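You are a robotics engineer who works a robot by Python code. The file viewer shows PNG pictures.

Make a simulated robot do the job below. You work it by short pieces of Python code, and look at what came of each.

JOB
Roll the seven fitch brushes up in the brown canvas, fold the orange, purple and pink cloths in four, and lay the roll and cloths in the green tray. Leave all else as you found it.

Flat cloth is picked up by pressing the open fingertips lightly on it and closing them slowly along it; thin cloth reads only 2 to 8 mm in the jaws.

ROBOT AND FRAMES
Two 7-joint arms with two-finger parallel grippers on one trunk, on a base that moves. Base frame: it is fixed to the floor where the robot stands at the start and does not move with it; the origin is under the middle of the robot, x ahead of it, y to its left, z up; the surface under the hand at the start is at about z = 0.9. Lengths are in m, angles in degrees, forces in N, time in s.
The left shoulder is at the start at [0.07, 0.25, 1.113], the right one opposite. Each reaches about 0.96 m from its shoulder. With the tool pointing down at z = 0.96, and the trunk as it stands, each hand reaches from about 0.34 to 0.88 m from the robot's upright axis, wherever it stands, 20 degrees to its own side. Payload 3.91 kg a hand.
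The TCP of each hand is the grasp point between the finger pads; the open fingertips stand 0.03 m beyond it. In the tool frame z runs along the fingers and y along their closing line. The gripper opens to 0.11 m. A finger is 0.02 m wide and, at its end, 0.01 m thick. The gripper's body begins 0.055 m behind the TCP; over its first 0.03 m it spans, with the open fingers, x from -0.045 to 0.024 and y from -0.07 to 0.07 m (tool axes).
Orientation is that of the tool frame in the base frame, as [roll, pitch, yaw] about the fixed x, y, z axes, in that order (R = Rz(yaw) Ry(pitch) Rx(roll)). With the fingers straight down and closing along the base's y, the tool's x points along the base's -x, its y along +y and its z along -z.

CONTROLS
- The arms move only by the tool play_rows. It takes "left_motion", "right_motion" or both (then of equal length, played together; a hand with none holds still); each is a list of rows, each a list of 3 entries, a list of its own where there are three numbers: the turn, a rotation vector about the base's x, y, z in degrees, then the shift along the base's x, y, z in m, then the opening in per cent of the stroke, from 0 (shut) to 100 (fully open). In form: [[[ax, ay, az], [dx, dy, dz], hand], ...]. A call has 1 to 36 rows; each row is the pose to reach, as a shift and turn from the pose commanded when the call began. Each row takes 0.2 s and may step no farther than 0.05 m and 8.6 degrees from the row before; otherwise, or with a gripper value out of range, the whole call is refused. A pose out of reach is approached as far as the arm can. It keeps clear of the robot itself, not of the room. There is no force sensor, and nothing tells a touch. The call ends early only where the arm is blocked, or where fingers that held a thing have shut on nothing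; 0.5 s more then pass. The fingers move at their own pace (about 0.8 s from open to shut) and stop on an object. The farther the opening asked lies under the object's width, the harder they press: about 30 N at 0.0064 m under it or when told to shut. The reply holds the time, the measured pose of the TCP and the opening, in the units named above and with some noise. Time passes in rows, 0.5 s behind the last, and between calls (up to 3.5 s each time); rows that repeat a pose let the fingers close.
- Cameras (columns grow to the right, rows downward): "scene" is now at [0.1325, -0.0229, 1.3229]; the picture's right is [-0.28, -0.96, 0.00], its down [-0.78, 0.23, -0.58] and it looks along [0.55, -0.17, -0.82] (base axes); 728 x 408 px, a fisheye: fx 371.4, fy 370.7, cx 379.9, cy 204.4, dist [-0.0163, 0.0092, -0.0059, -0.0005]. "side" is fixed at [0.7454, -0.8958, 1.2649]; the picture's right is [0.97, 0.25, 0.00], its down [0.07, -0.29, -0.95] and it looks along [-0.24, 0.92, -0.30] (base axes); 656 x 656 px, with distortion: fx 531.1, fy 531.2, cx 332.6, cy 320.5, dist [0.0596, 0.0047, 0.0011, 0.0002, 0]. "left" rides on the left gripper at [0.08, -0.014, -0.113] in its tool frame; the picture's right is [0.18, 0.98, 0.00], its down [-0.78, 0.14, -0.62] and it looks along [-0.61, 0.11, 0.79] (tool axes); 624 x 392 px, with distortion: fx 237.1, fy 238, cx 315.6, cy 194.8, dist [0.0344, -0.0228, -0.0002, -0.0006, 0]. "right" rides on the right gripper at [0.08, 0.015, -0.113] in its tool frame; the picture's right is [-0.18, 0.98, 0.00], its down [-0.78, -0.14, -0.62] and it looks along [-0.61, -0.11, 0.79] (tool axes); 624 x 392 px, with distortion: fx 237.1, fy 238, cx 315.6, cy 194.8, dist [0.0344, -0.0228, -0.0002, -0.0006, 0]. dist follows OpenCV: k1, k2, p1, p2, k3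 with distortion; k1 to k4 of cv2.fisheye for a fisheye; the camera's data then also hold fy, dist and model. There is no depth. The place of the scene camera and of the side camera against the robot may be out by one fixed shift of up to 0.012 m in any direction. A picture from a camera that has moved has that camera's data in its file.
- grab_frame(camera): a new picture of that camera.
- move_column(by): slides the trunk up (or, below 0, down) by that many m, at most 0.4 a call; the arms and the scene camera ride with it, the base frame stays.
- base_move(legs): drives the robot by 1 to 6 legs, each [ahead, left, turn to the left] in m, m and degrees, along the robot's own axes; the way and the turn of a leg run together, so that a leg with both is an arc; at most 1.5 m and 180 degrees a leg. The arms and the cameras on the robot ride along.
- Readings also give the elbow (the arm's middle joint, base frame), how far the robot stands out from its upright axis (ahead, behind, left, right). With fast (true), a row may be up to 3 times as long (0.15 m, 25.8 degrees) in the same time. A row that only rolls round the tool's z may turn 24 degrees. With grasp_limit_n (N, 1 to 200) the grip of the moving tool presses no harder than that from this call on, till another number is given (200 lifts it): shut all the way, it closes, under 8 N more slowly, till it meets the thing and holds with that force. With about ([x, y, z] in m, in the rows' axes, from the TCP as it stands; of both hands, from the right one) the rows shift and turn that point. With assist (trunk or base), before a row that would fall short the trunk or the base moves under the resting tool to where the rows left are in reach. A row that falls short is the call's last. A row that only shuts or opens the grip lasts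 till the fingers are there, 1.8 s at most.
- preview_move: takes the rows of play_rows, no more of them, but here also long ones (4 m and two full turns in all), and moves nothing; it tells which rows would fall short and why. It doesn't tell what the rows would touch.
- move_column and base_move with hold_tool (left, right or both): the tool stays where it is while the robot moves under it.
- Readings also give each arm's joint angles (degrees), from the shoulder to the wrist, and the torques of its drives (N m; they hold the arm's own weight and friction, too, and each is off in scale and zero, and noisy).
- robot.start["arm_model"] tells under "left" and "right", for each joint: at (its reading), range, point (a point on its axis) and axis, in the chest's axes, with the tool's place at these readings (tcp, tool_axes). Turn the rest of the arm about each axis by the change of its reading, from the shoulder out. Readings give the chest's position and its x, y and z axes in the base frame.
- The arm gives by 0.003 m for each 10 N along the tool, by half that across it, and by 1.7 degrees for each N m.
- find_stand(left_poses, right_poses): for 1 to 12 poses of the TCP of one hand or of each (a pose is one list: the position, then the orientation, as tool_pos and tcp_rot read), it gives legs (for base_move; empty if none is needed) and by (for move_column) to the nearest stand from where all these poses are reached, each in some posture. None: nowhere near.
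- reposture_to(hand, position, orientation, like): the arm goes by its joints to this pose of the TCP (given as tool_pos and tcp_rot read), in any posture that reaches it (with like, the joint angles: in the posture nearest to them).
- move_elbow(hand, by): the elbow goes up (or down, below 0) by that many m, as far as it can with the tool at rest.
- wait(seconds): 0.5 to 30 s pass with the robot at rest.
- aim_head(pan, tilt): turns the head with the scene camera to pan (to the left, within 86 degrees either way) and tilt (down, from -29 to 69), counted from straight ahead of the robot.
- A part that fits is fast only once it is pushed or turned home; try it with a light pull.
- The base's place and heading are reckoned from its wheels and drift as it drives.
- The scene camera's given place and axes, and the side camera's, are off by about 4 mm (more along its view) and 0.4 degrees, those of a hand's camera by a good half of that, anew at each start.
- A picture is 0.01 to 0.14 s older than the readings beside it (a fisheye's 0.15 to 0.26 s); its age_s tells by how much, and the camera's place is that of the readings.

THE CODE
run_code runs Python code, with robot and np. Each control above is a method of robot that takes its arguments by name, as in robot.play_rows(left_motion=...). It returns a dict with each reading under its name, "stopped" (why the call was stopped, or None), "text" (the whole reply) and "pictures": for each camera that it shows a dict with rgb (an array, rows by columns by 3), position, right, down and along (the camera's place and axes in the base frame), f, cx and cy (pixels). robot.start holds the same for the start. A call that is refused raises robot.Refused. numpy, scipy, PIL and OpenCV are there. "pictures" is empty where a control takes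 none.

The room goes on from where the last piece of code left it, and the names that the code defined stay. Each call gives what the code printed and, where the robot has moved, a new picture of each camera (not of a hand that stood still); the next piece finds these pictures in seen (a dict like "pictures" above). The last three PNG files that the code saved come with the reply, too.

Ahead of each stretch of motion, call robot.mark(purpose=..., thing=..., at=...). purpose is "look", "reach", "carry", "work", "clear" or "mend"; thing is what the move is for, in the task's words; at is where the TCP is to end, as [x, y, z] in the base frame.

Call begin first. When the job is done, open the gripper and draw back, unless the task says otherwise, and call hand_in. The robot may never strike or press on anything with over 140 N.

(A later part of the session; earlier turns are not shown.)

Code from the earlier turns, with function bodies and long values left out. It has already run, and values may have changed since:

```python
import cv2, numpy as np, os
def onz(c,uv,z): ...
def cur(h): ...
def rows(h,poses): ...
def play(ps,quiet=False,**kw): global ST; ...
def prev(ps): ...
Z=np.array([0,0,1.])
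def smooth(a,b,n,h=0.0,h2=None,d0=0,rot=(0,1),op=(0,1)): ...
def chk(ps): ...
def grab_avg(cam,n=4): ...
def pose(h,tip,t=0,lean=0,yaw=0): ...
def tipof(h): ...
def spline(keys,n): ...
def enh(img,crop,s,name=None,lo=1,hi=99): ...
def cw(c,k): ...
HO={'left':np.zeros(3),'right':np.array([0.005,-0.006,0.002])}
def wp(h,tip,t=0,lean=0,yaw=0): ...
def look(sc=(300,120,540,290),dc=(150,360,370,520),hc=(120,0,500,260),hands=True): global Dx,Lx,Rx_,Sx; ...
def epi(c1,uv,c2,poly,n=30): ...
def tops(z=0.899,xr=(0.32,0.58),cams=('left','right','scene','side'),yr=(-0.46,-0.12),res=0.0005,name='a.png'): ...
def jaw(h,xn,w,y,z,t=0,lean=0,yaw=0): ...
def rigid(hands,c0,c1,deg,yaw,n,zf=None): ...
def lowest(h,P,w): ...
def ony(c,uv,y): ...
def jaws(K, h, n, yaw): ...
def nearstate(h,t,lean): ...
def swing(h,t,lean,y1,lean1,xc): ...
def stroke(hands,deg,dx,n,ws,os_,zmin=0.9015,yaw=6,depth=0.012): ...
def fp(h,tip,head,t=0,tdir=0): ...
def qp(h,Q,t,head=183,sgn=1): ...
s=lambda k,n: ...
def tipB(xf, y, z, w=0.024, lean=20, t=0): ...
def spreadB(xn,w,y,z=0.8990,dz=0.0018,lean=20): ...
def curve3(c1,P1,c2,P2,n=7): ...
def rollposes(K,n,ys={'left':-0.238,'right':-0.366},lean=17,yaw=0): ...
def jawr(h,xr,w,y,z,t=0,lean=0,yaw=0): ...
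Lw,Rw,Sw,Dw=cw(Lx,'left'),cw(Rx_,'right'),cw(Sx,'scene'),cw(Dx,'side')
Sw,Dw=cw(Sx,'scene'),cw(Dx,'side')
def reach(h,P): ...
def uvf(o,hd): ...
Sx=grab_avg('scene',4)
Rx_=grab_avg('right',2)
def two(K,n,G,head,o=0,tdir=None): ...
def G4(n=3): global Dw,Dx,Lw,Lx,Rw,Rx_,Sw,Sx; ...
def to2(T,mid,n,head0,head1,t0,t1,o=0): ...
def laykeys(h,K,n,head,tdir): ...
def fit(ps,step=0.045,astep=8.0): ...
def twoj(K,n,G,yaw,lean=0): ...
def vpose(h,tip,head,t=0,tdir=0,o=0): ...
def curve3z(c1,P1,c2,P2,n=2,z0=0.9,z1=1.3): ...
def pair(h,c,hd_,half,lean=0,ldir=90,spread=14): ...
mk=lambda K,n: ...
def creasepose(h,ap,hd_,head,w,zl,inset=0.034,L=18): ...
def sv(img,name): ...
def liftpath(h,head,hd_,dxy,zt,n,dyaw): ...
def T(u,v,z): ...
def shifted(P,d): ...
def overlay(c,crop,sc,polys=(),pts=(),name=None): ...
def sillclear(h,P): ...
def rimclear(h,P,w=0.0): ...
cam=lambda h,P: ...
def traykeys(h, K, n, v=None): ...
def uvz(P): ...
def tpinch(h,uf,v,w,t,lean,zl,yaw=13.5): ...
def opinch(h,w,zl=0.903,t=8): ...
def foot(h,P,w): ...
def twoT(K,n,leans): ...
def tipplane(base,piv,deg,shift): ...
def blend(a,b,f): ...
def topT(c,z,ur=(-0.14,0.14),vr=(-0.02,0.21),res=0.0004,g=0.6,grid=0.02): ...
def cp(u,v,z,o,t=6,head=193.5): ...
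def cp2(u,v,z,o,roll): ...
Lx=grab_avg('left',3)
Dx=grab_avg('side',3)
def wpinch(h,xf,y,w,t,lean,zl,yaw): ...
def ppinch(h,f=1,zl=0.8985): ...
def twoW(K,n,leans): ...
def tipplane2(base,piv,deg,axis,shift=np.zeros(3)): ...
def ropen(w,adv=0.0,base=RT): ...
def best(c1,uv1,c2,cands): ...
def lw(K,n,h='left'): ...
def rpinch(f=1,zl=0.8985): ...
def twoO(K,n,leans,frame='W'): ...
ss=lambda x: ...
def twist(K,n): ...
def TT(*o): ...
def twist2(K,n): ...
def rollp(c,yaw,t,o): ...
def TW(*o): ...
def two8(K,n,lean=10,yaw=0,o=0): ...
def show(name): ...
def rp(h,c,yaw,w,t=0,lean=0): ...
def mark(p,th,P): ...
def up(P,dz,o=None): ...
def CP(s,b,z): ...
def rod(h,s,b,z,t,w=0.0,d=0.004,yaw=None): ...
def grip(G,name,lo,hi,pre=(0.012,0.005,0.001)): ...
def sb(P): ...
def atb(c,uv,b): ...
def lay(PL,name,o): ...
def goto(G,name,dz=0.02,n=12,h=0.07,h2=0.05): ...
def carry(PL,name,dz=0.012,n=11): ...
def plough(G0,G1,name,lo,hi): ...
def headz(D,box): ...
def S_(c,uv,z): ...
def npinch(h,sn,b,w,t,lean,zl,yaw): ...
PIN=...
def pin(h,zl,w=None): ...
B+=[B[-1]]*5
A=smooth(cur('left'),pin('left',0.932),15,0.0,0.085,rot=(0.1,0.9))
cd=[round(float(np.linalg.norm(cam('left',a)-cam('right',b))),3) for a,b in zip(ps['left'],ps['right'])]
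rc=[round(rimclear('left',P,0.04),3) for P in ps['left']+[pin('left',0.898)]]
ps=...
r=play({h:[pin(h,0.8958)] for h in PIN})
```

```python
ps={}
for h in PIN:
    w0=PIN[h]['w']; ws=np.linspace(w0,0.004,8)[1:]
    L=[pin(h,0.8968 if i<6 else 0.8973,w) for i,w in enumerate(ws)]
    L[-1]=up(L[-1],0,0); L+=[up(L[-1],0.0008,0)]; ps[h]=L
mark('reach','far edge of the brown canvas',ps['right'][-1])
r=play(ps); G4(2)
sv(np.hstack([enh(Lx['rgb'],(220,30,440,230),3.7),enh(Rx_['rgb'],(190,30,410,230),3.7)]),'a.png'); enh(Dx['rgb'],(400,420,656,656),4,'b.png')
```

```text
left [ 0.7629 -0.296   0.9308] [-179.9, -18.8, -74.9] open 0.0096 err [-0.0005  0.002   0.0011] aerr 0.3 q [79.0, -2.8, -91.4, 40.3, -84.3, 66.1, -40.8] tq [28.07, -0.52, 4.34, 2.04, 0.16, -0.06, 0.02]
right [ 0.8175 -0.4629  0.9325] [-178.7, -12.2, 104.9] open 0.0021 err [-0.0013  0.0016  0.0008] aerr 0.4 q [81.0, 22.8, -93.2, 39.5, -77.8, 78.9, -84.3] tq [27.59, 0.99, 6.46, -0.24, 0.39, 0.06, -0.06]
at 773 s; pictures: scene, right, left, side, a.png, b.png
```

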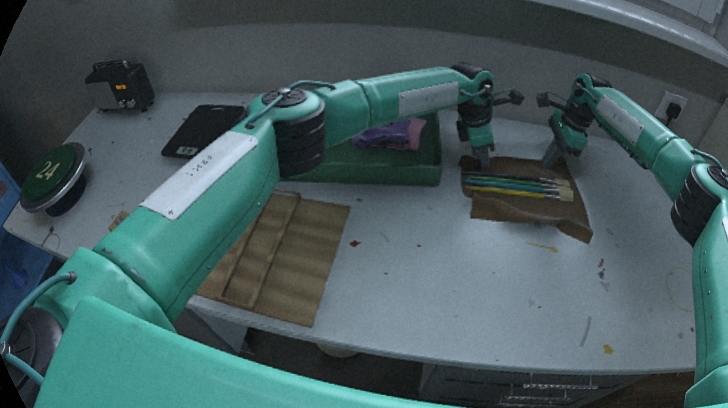

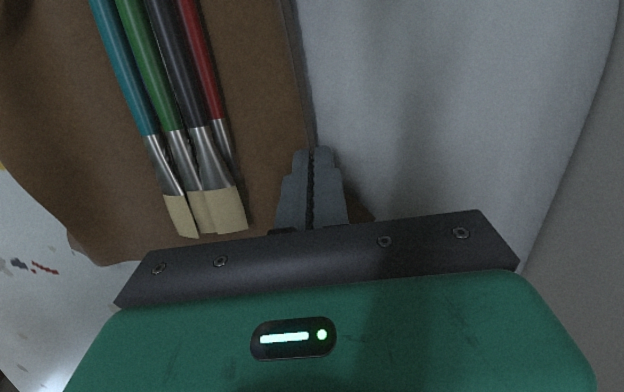

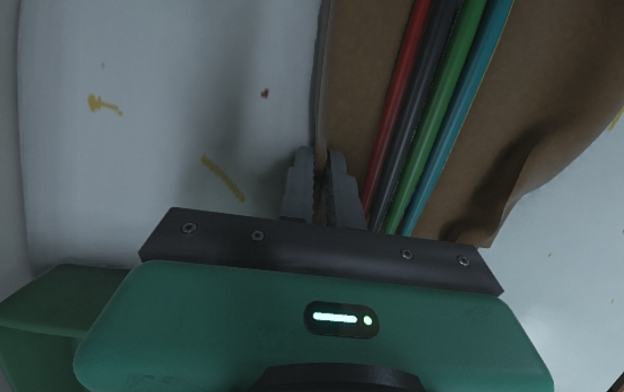

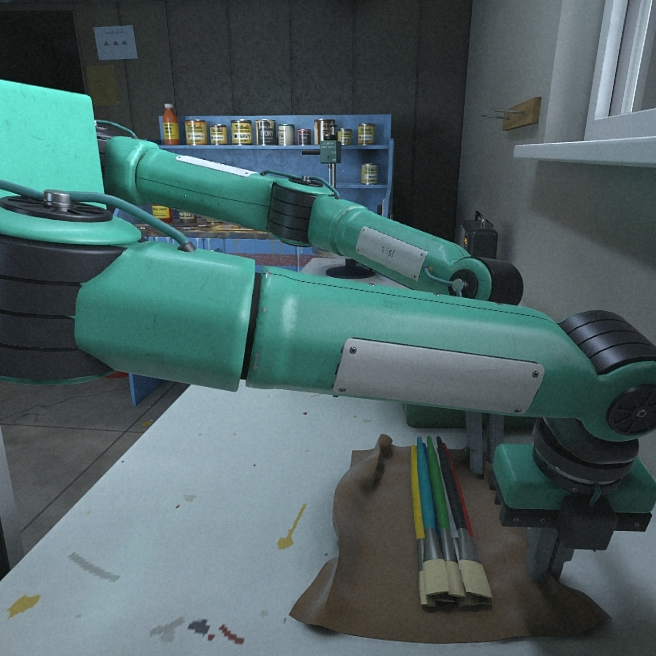

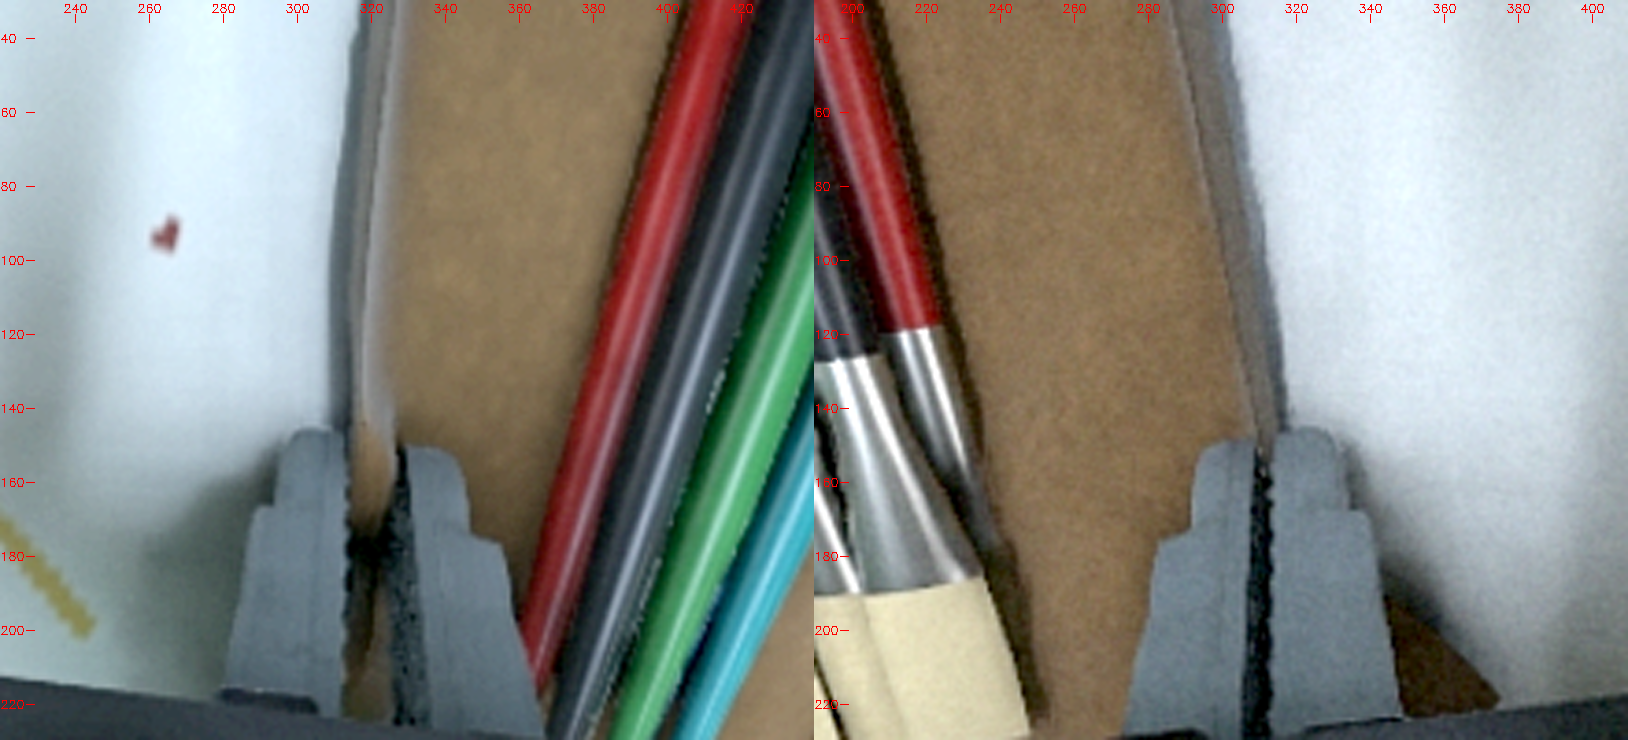

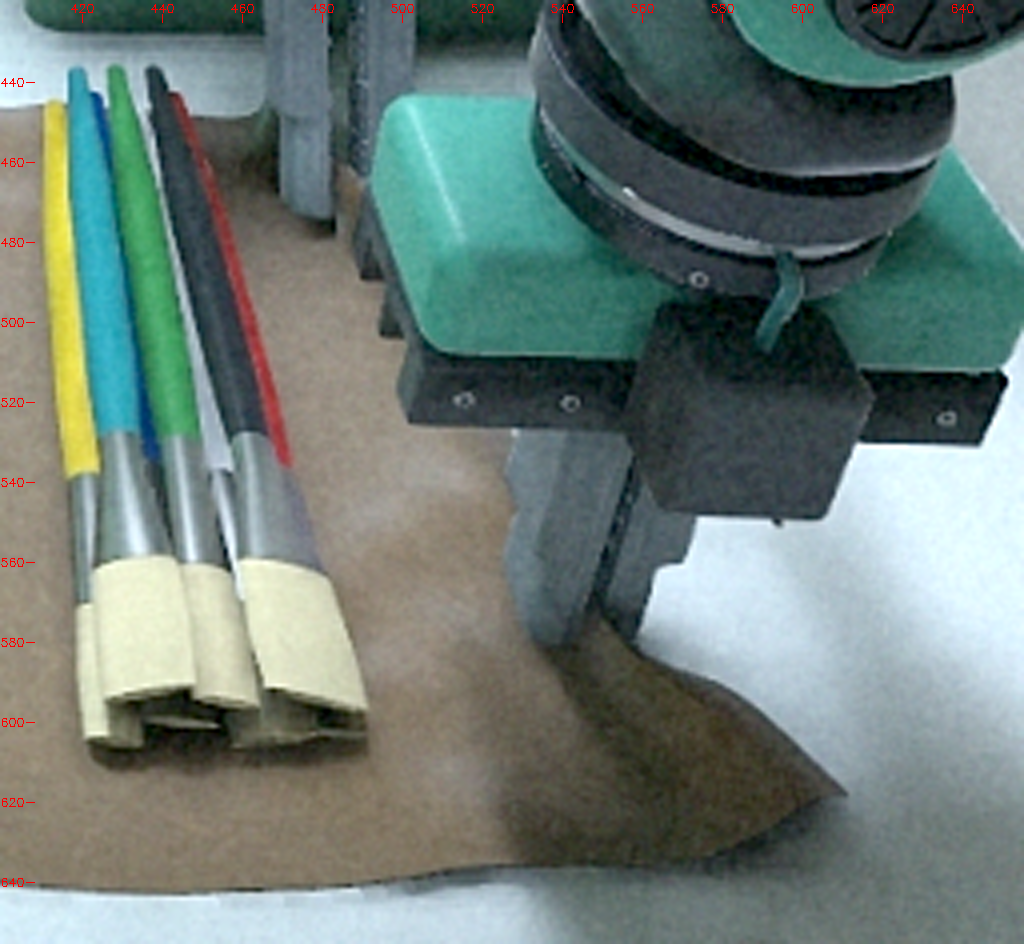

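```python
rl=S_(Lw,(379,150),0.905); rr=S_(Rw,(231,160),0.905); print(rl,rr,sb(tipof('left')-HO['left']),sb(tipof('right')-HO['right']))
SR={'left':float(rl[0]),'right':float(rr[0])}
def cp(h,s,b,z,t,lean,yaw,o): return wp(h,CP(s,b,z),t,lean,yaw)+(o,)
ZCV=0.8985
KF={}
for h in PIN:
    t0=sb(tipof(h)-HO[h]); L=SR[h]-t0[0]; print(h,'free length',L); z0=t0[2]-ZCV
    if h=='left': K=[(-L,z0,0),(-0.85*L,0.020,3),(-0.53*L,0.034,7),(-0.008,0.0400,11),(L-0.040,0.039,13)]
    else: K=[(-L,z0,-1),(-0.83*L,0.028,3),(-0.42*L,0.046,7),(0.006,0.048,11),(L-0.035,0.038,13)]
    KF[h]=[cp(h,SR[h]+k[0],t0[1],ZCV+k[1],k[2],PIN[h]['lean'],15,0) for k in spline(K,10)]
chk(KF); r=prev(KF)
print([lowest(h,KF[h][-1],0.01) for h in KF],min(sillclear(h,P) for h in KF for P in KF[h]))
if 'every row' in r['text'] and min(sillclear(h,P) for h in KF for P in KF[h])>0.02:
    mark('work','roll the brushes up in the brown canvas',KF['right'][-1])
    r=play(KF); G4(2)
    sv(np.hstack([enh(Lx['rgb'],(200,0,460,230),3.2),enh(Rx_['rgb'],(170,0,430,230),3.2)]),'a.png'); enh(Dx['rgb'],(360,400,616,656),4,'b.png')
```

```text
[0.0876 0.2067 0.905 ] [0.096  0.0766 0.905 ] [0.046  0.218  0.9014] [0.038  0.066  0.9004]
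left free length 0.0416
right free length 0.058
left 10 max step 0.009 max turn 1.7
right 10 max step 0.014 max turn 1.7
every row is in reach
[[0.931, 0.9914], [0.9311, 0.996]] 0.053363785688202894
left [ 0.7141 -0.3088  0.9652] [-166.3, -18.6, -79.3] open 0.0096 err [-0.0013  0.0017  0.0001] aerr 0.2 q [84.6, 6.6, -98.2, 69.2, -99.1, 57.6, -17.3] tq [29.24, 1.93, 7.17, -0.06, -0.33, 0.05, -0.08]
right [ 0.7312 -0.4844  0.9683] [166.8, -11.9, 107.8] open 0.0021 err [-0.0023  0.0022  0.0012] aerr 0.2 q [84.3, 45.9, -95.5, 82.8, -87.7, 62.8, -64.7] tq [21.77, 2.86, 10.03, -0.48, -0.11, -0.17, -0.11]
at 776 s; pictures: scene, right, left, side, a.png, b.png
```

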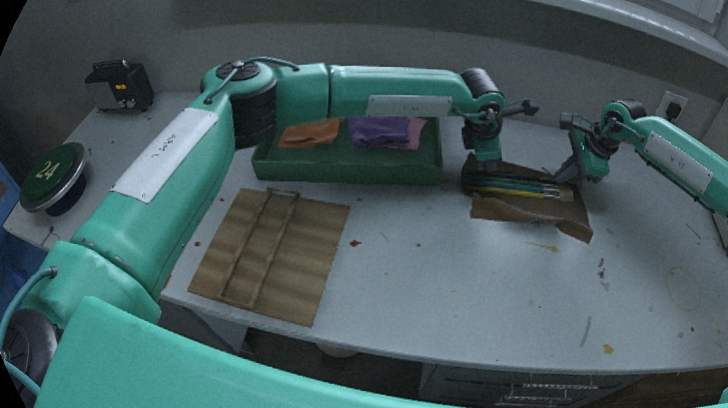

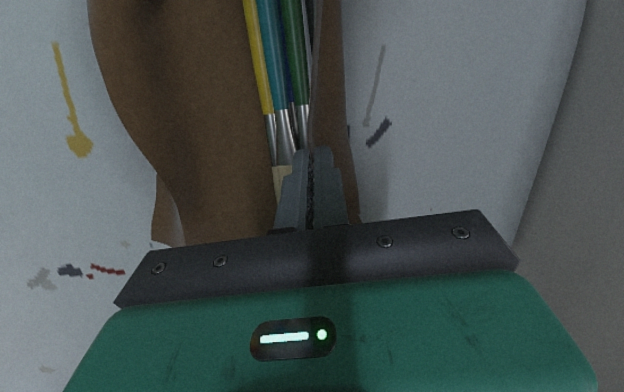

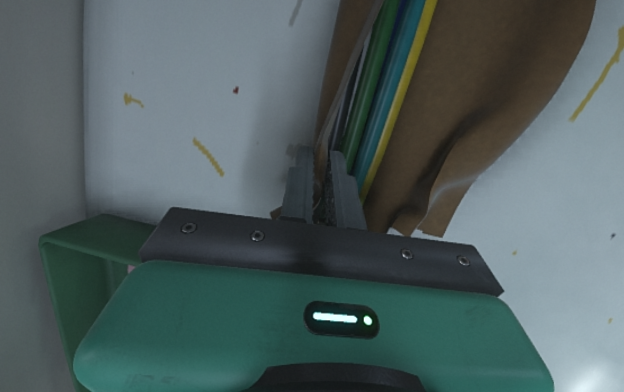

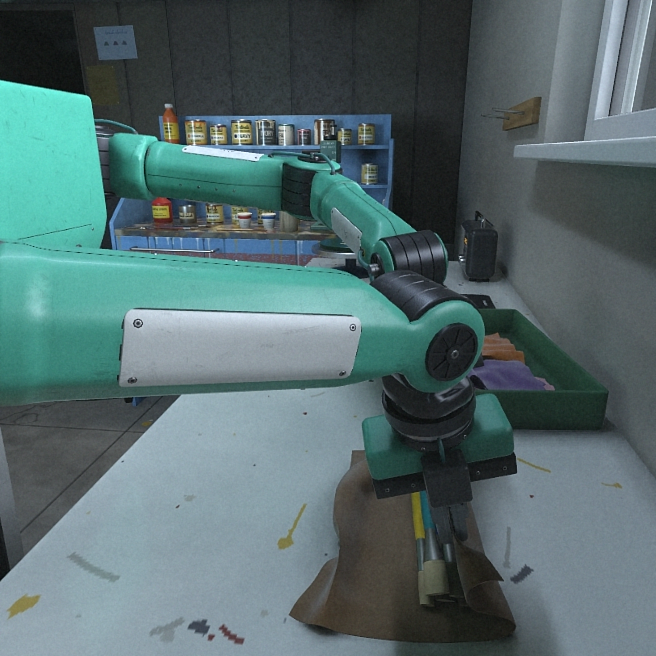

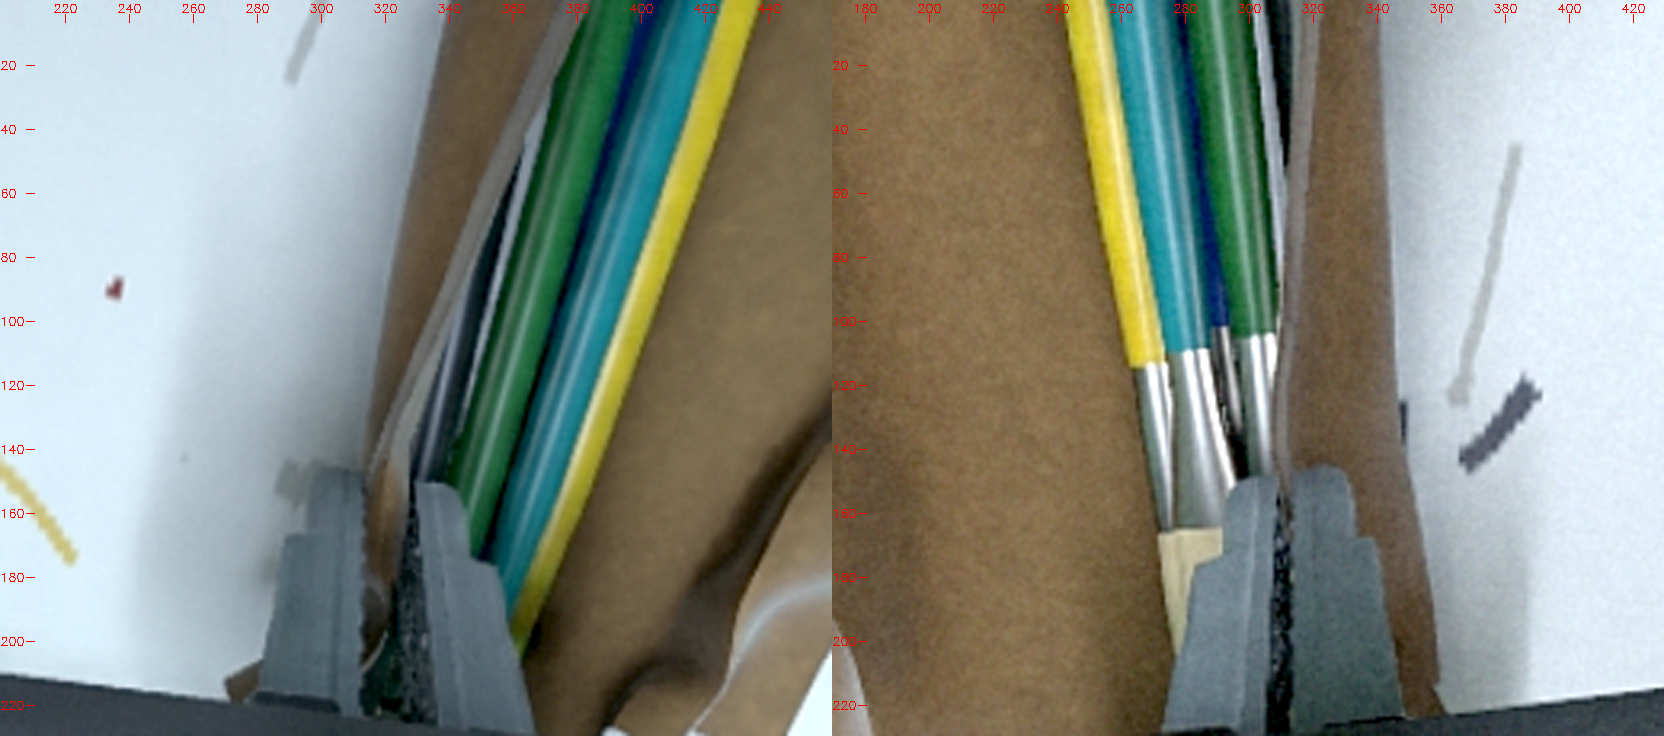

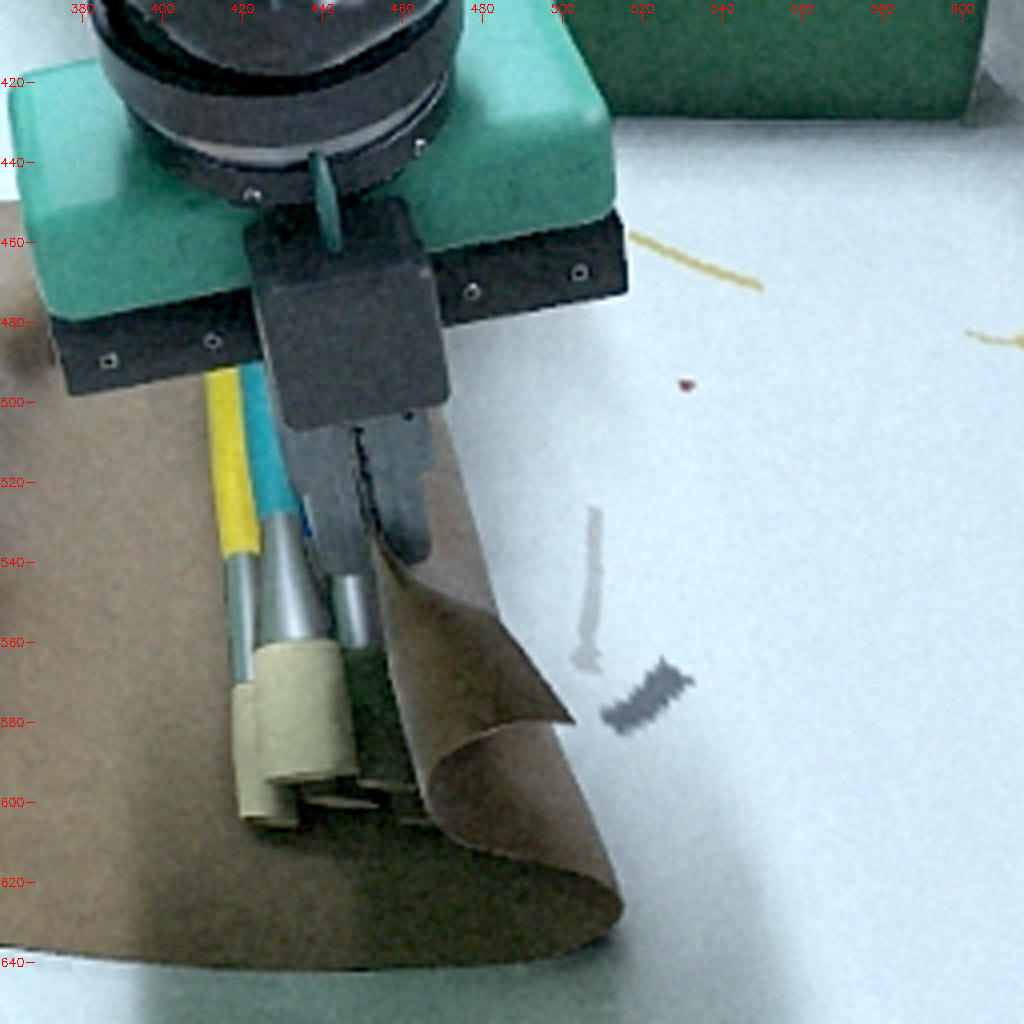

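```python
def cpl(h,s,b,zl,t,lean,yaw,w):
    P=wp(h,CP(s,b,0.92),t,lean,yaw)+(w/0.11*100,)
    lo=min(q[2] for f in foot(h,P,w) for q in f); return (P[0]+Z*(zl-lo),P[1],P[2])
ps={}
for h,w,D in (('left',0.017,0.066),('right',0.013,0.056)):
    t0=sb(tipof(h)-HO[h]); a=cur(h); L=[up(a,0,w/0.11*100)]
    for f in (0.1,0.25,0.42,0.6,0.77,0.91,1.0):
        L.append(cpl(h,t0[0]+D*f,t0[1],0.9305-0.002*min(1,f*2),13-11*min(1,f*1.6),PIN[h]['lean'],15,w))
    ps[h]=L
chk(ps); r=prev(ps)
if 'every row' in r['text']:
    mark('work','roll the brushes up in the brown canvas',ps['right'][-1])
    r=play(ps); G4(2)
    sv(np.hstack([enh(Lx['rgb'],(180,0,440,230),3.2),enh(Rx_['rgb'],(190,0,450,230),3.2)]),'a.png'); enh(Dx['rgb'],(320,400,576,656),4,'b.png'); enh(Sx['rgb'],(440,130,620,260),6,'c.png')
```

```text
left 8 max step 0.011 max turn 3.2
right 8 max step 0.009 max turn 3.2
every row is in reach
left [ 0.6566 -0.3235  0.9613] [-177.8, -18.8, -75.6] open 0.0166 err [-0.0001  0.0021  0.0006] aerr 0.2 q [83.8, 7.9, -97.1, 74.8, -91.5, 61.8, -14.5] tq [26.88, -0.87, 8.47, 0.85, 0.09, -0.31, 0.02]
right [ 0.6839 -0.498   0.9628] [178.0, -12.0, 105.5] open 0.0131 err [-0.0008  0.0012  0.0003] aerr 0.1 q [84.5, 47.7, -96.3, 85.9, -83.3, 71.7, -62.9] tq [21.0, 0.86, 10.31, 0.53, 0.35, -0.22, -0.07]
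at 779 s; pictures: scene, right, left, side, a.png, b.png, c.png
```

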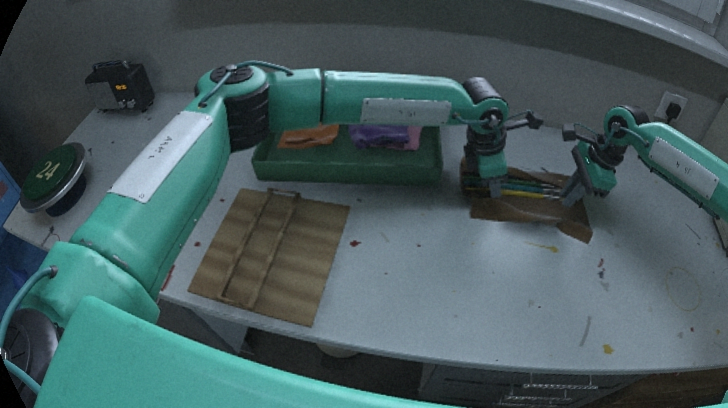

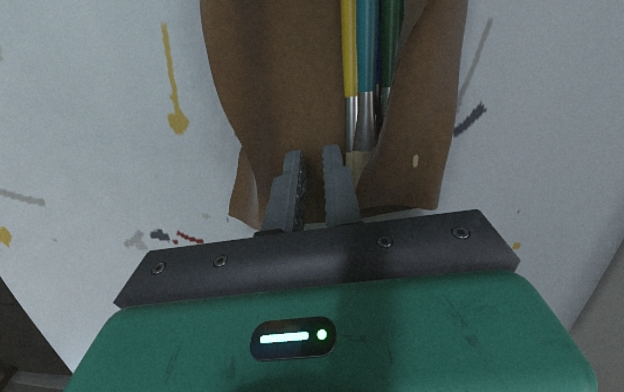

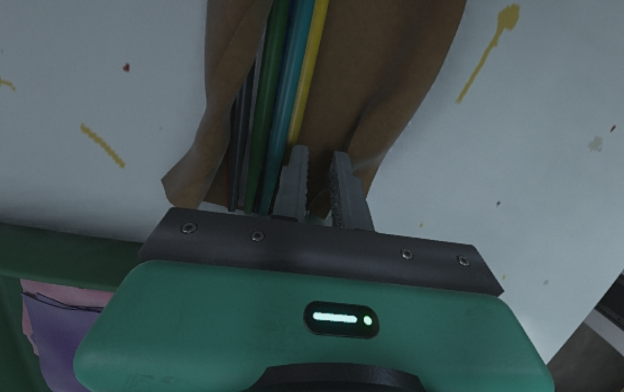

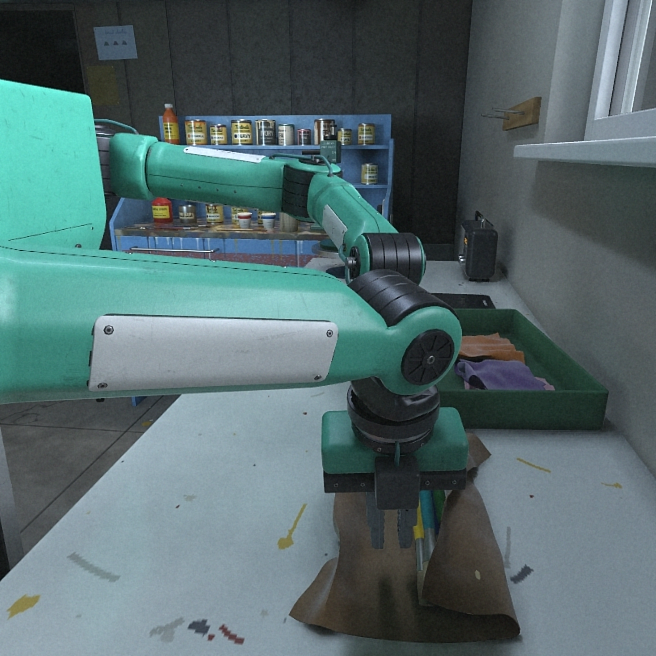

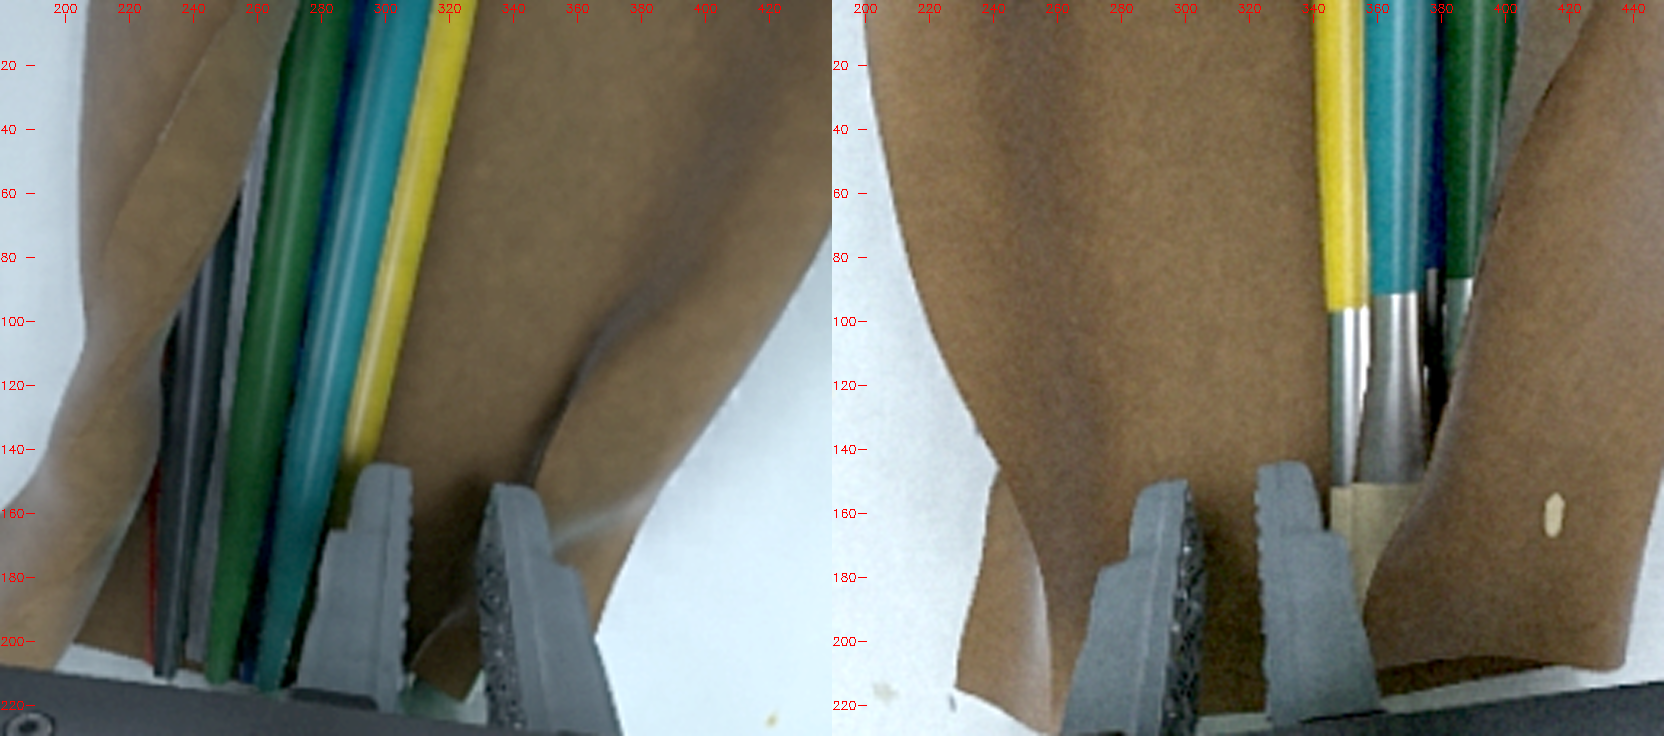

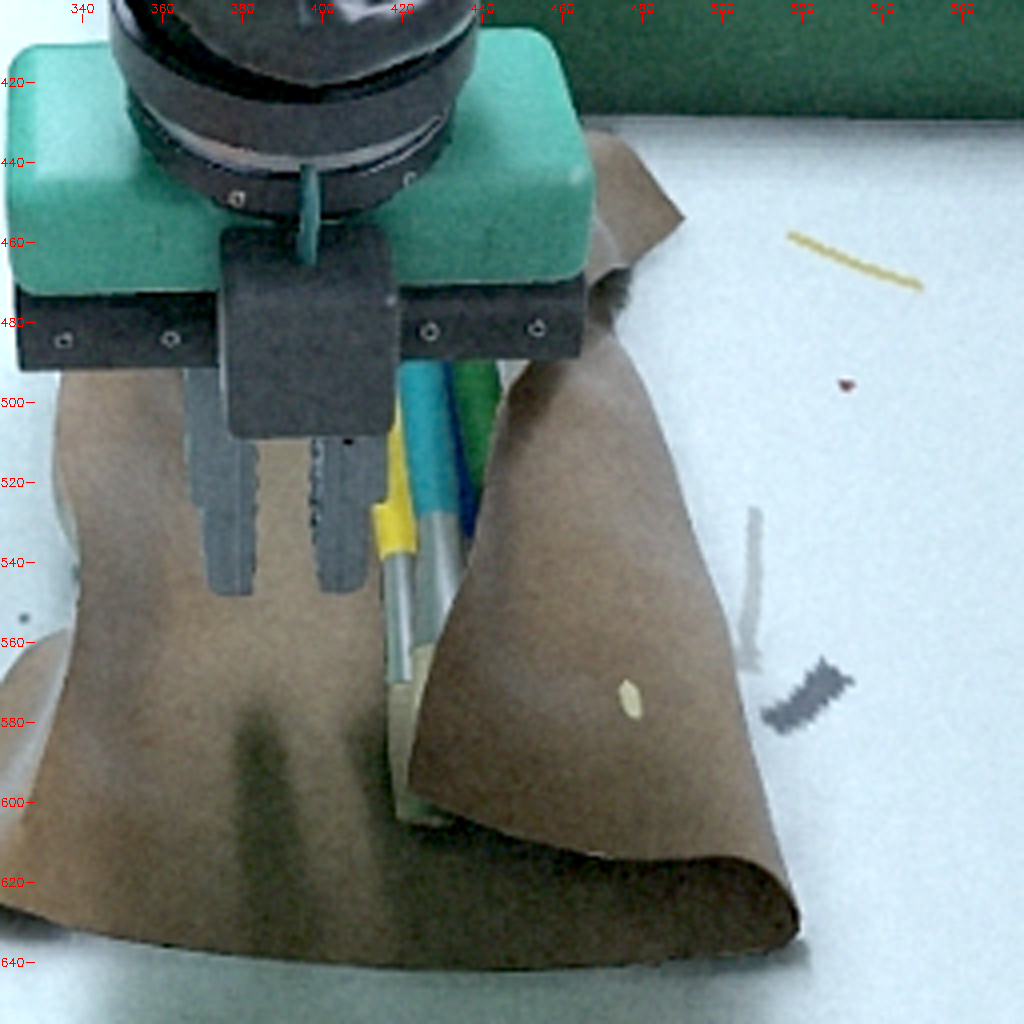

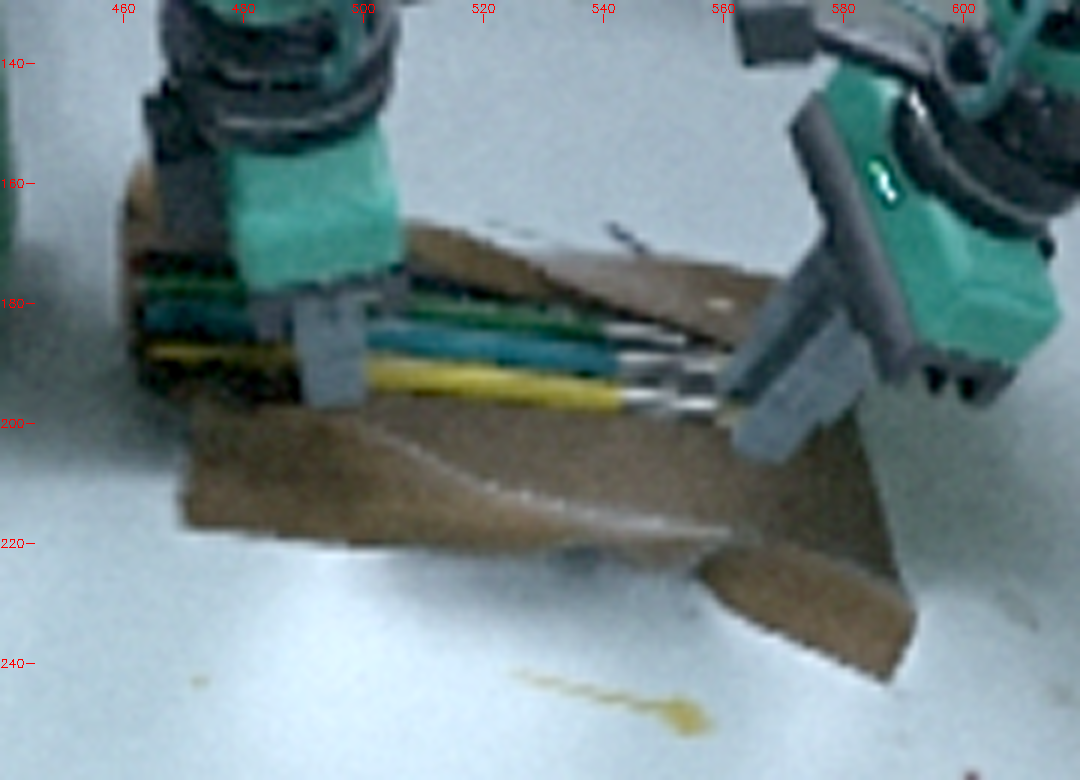

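```python
G4(5)
enh(Lx['rgb'],(140,60,280,225),7,'a.png'); enh(Dx['rgb'],(440,415,520,515),11,'b.png'); enh(Rx_['rgb'],(190,90,330,240),7,'c.png')
P,e=TW((Lw,(160.5,179)),(Dw,(490,454))); print('corner',P,e,sb(P))
for uv in [(165,200),(172,168),(185,157),(195,143),(207,100)]: print(uv,S_(Lw,uv,0.901),S_(Lw,uv,0.912))
print('right corner',S_(Dw,(421.5,596),0.92))
```

```text
corner [ 0.77  -0.254  0.891] [0.0002, 0.0002] [0.0286 0.2687 0.891 ]
(165, 200) [0.0375 0.2828 0.901 ] [0.0437 0.2776 0.912 ]
(172, 168) [0.0436 0.2537 0.901 ] [0.0494 0.2502 0.912 ]
(185, 157) [0.0537 0.2428 0.901 ] [0.059  0.2399 0.912 ]
(195, 143) [0.0613 0.2303 0.901 ] [0.0661 0.2281 0.912 ]
(207, 100) [0.0695 0.1969 0.901 ] [0.0739 0.1966 0.912 ]
right corner [0.1607 0.0096 0.92  ]
at 779 s; pictures: a.png, b.png, c.png
```

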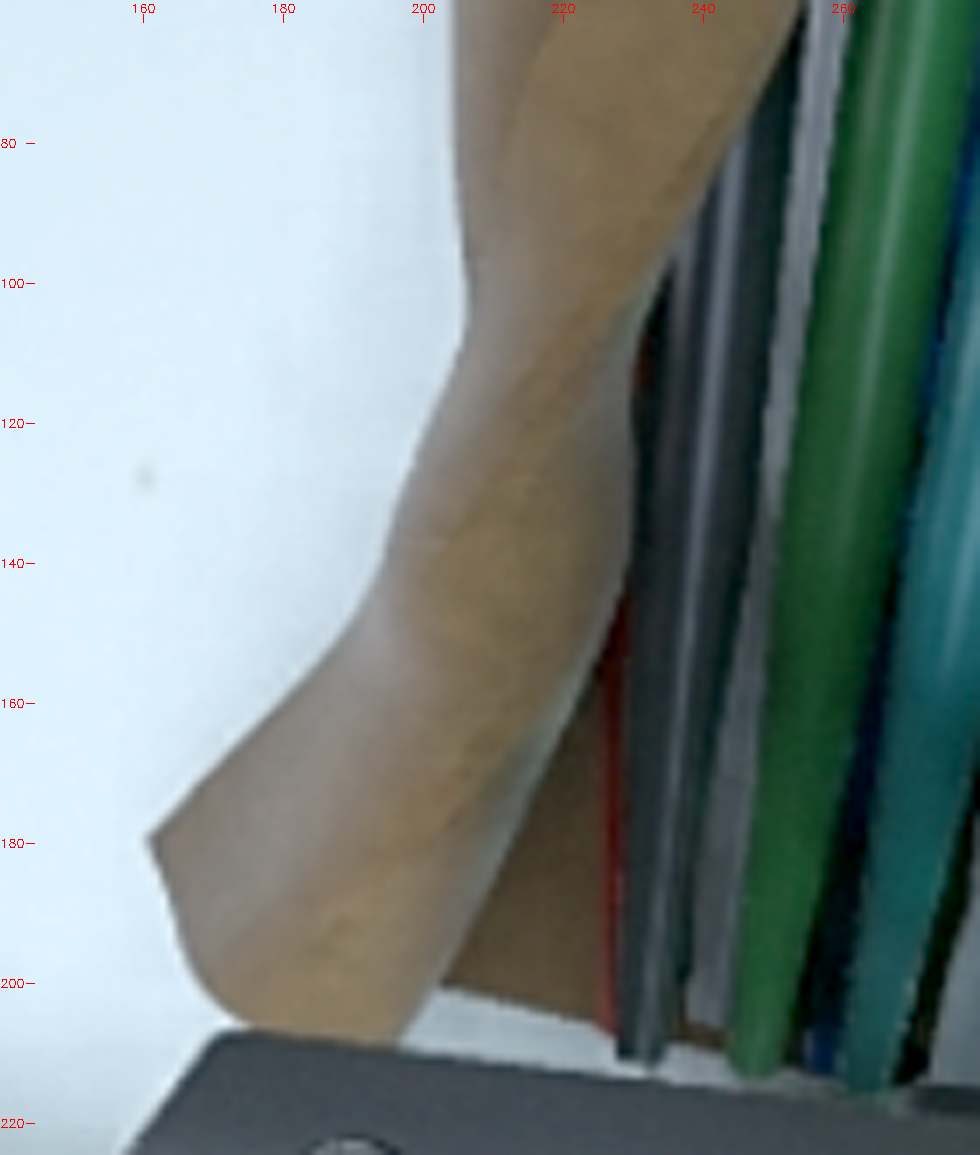

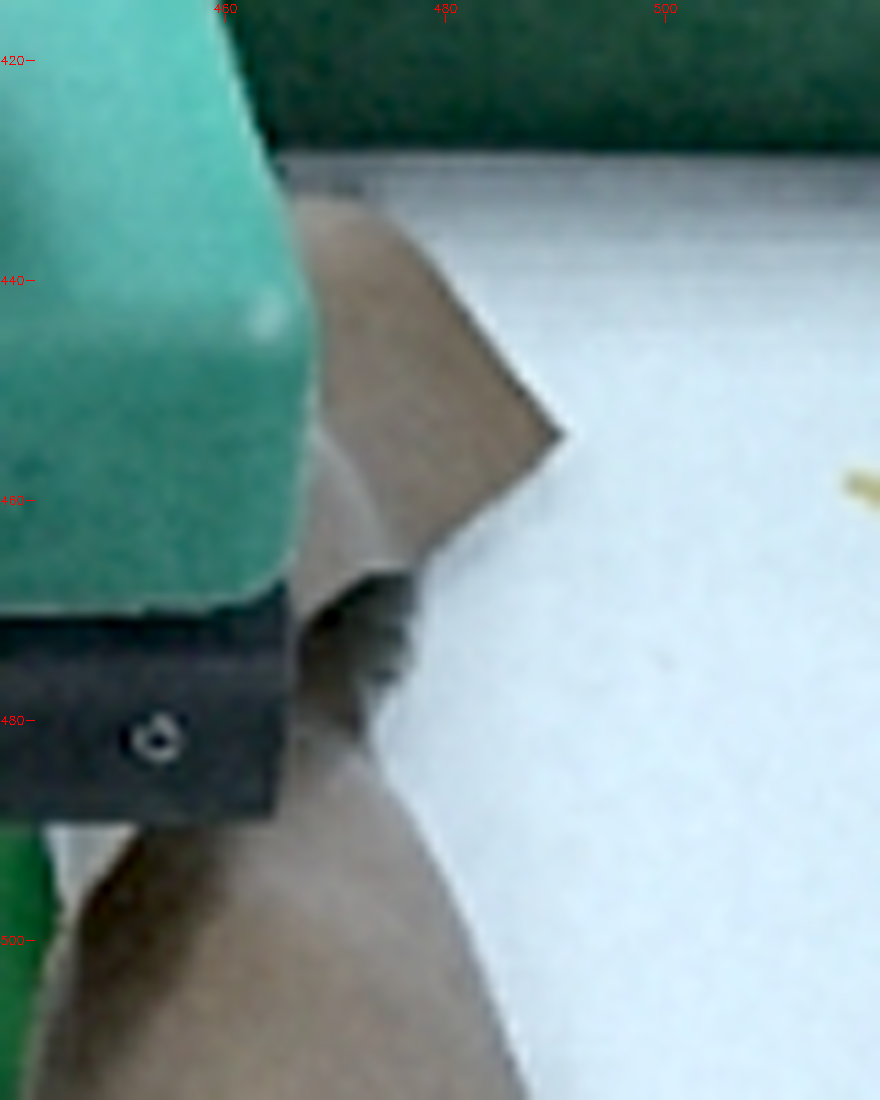

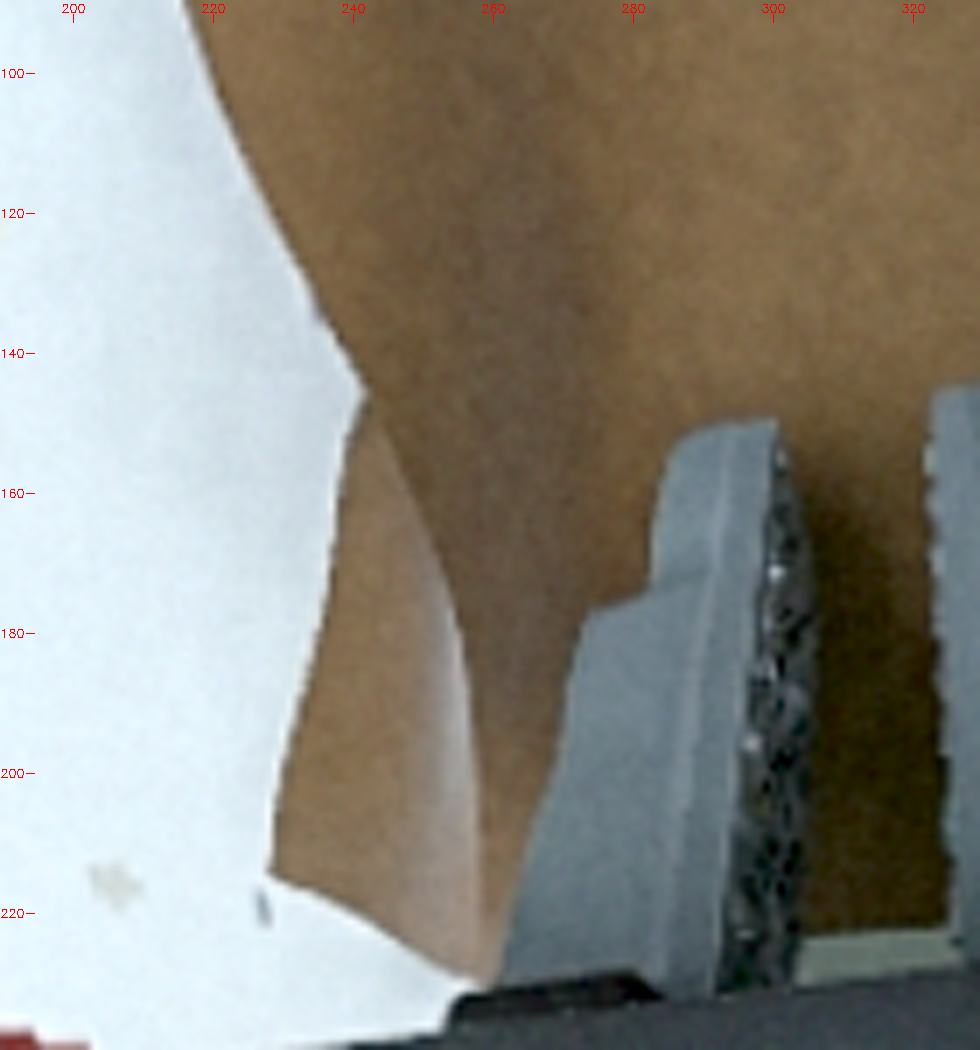

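```python
print('far-left corner',S_(Lw,(160.5,179),0.898),S_(Dw,(490,454),0.898))
NR=onz(Rw,np.array((228,213.5)),0.898); print('near-right',NR,sb(NR),onz(Dw,np.array((288.5,612.)),0.898),onz(Sw,np.array((587.5,243.)),0.898))
for uv in [(241,147),(236,180),(245,223),(258,232)]: print(uv,onz(Rw,np.array(uv,float),0.90).round(3))
PIN['left']=dict(sn=0.056,b=0.262,w=0.038,t=0,lean=11,yaw=20)
def fpinch(h,F,w,t,lean,zl,yaw):
    """far finger's inner edge at world point F"""
    return wpinch(h,F[0],F[1],w,t,lean,zl,yaw)
uR,_=uvf(0,50); FR=NR+uR*0.028
A=smooth(cur('left'),pin('left',0.938),9,0.025,0.02,op=(0.2,0.9)); B=smooth(cur('right'),fpinch('right',FR,0.038,1,0,0.94,50),9,0.02,0.01,op=(0.2,0.9))
ps=fit({'left':A,'right':B}); chk(ps); r=prev(ps)
rc=[round(rimclear('left',P,0.038),3) for P in ps['left']+[pin('left',0.897)]]; print(rc,min(sillclear(h,P) for h in ps for P in ps[h]))
r2=robot.preview_move(left_motion=rows('left',[pin('left',0.896)])); print(r2['text'][:200])
if 'every row' in r['text'] and 'every row' in r2['text'] and min(rc)>0.012 and min(sillclear(h,P) for h in ps for P in ps[h])>0.02:
    mark('mend','folded-back left corner of the brown canvas',pin('left',0.8975))
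    play(ps); G4(3)
    a=overlay(Lw,(200,30,440,230),3.5,foot('left',pin('left',0.899),0.038)); b=overlay(Rw,(190,30,430,230),3.5,foot('right',fpinch('right',FR,0.038,1,0,0.899,50),0.038)); sv(np.hstack([a,b]),'a.png'); enh(Dx['rgb'],(330,400,586,656),4,'b.png')
```

```text
far-left corner [0.0327 0.2658 0.898 ] [0.0321 0.2575 0.898 ]
near-right [ 0.6027 -0.5556  0.898 ] [0.2661 0.0187 0.898 ] [ 0.6005 -0.5592  0.898 ] [ 0.6079 -0.5496  0.898 ]
(241, 147) [ 0.618 -0.491  0.9  ]
(236, 180) [ 0.613 -0.52   0.9  ]
(245, 223) [ 0.618 -0.563  0.9  ]
(258, 232) [ 0.63  -0.572  0.9  ]
left 9 max step 0.021 max turn 1.1
right 9 max step 0.015 max turn 4.1
every row is in reach
[0.072, 0.078, 0.079, 0.078, 0.076, 0.069, 0.062, 0.056, 0.053, 0.02] 0.059932953124641315
every row is in reach
left [ 0.7609 -0.2545  0.969 ] [-179.9, -10.8, -70.1] open 0.0378 err [-0.0002  0.001  -0.0004] aerr 0.2 q [84.2, 0.3, -95.2, 44.7, -84.7, 72.7, -32.7] tq [31.19, 0.68, 5.14, 1.06, -0.02, -0.24, 0.06]
right [ 0.6128 -0.5537  0.9735] [179.0, 0.2, 140.1] open 0.0374 err [-0.0003  0.0014  0.001 ] aerr 0.2 q [88.5, 57.3, -100.8, 102.7, -94.0, 77.3, -88.1] tq [18.98, 0.5, 9.52, -0.01, 0.08, -0.07, -0.04]
at 781 s; pictures: scene, right, left, side, a.png, b.png
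```

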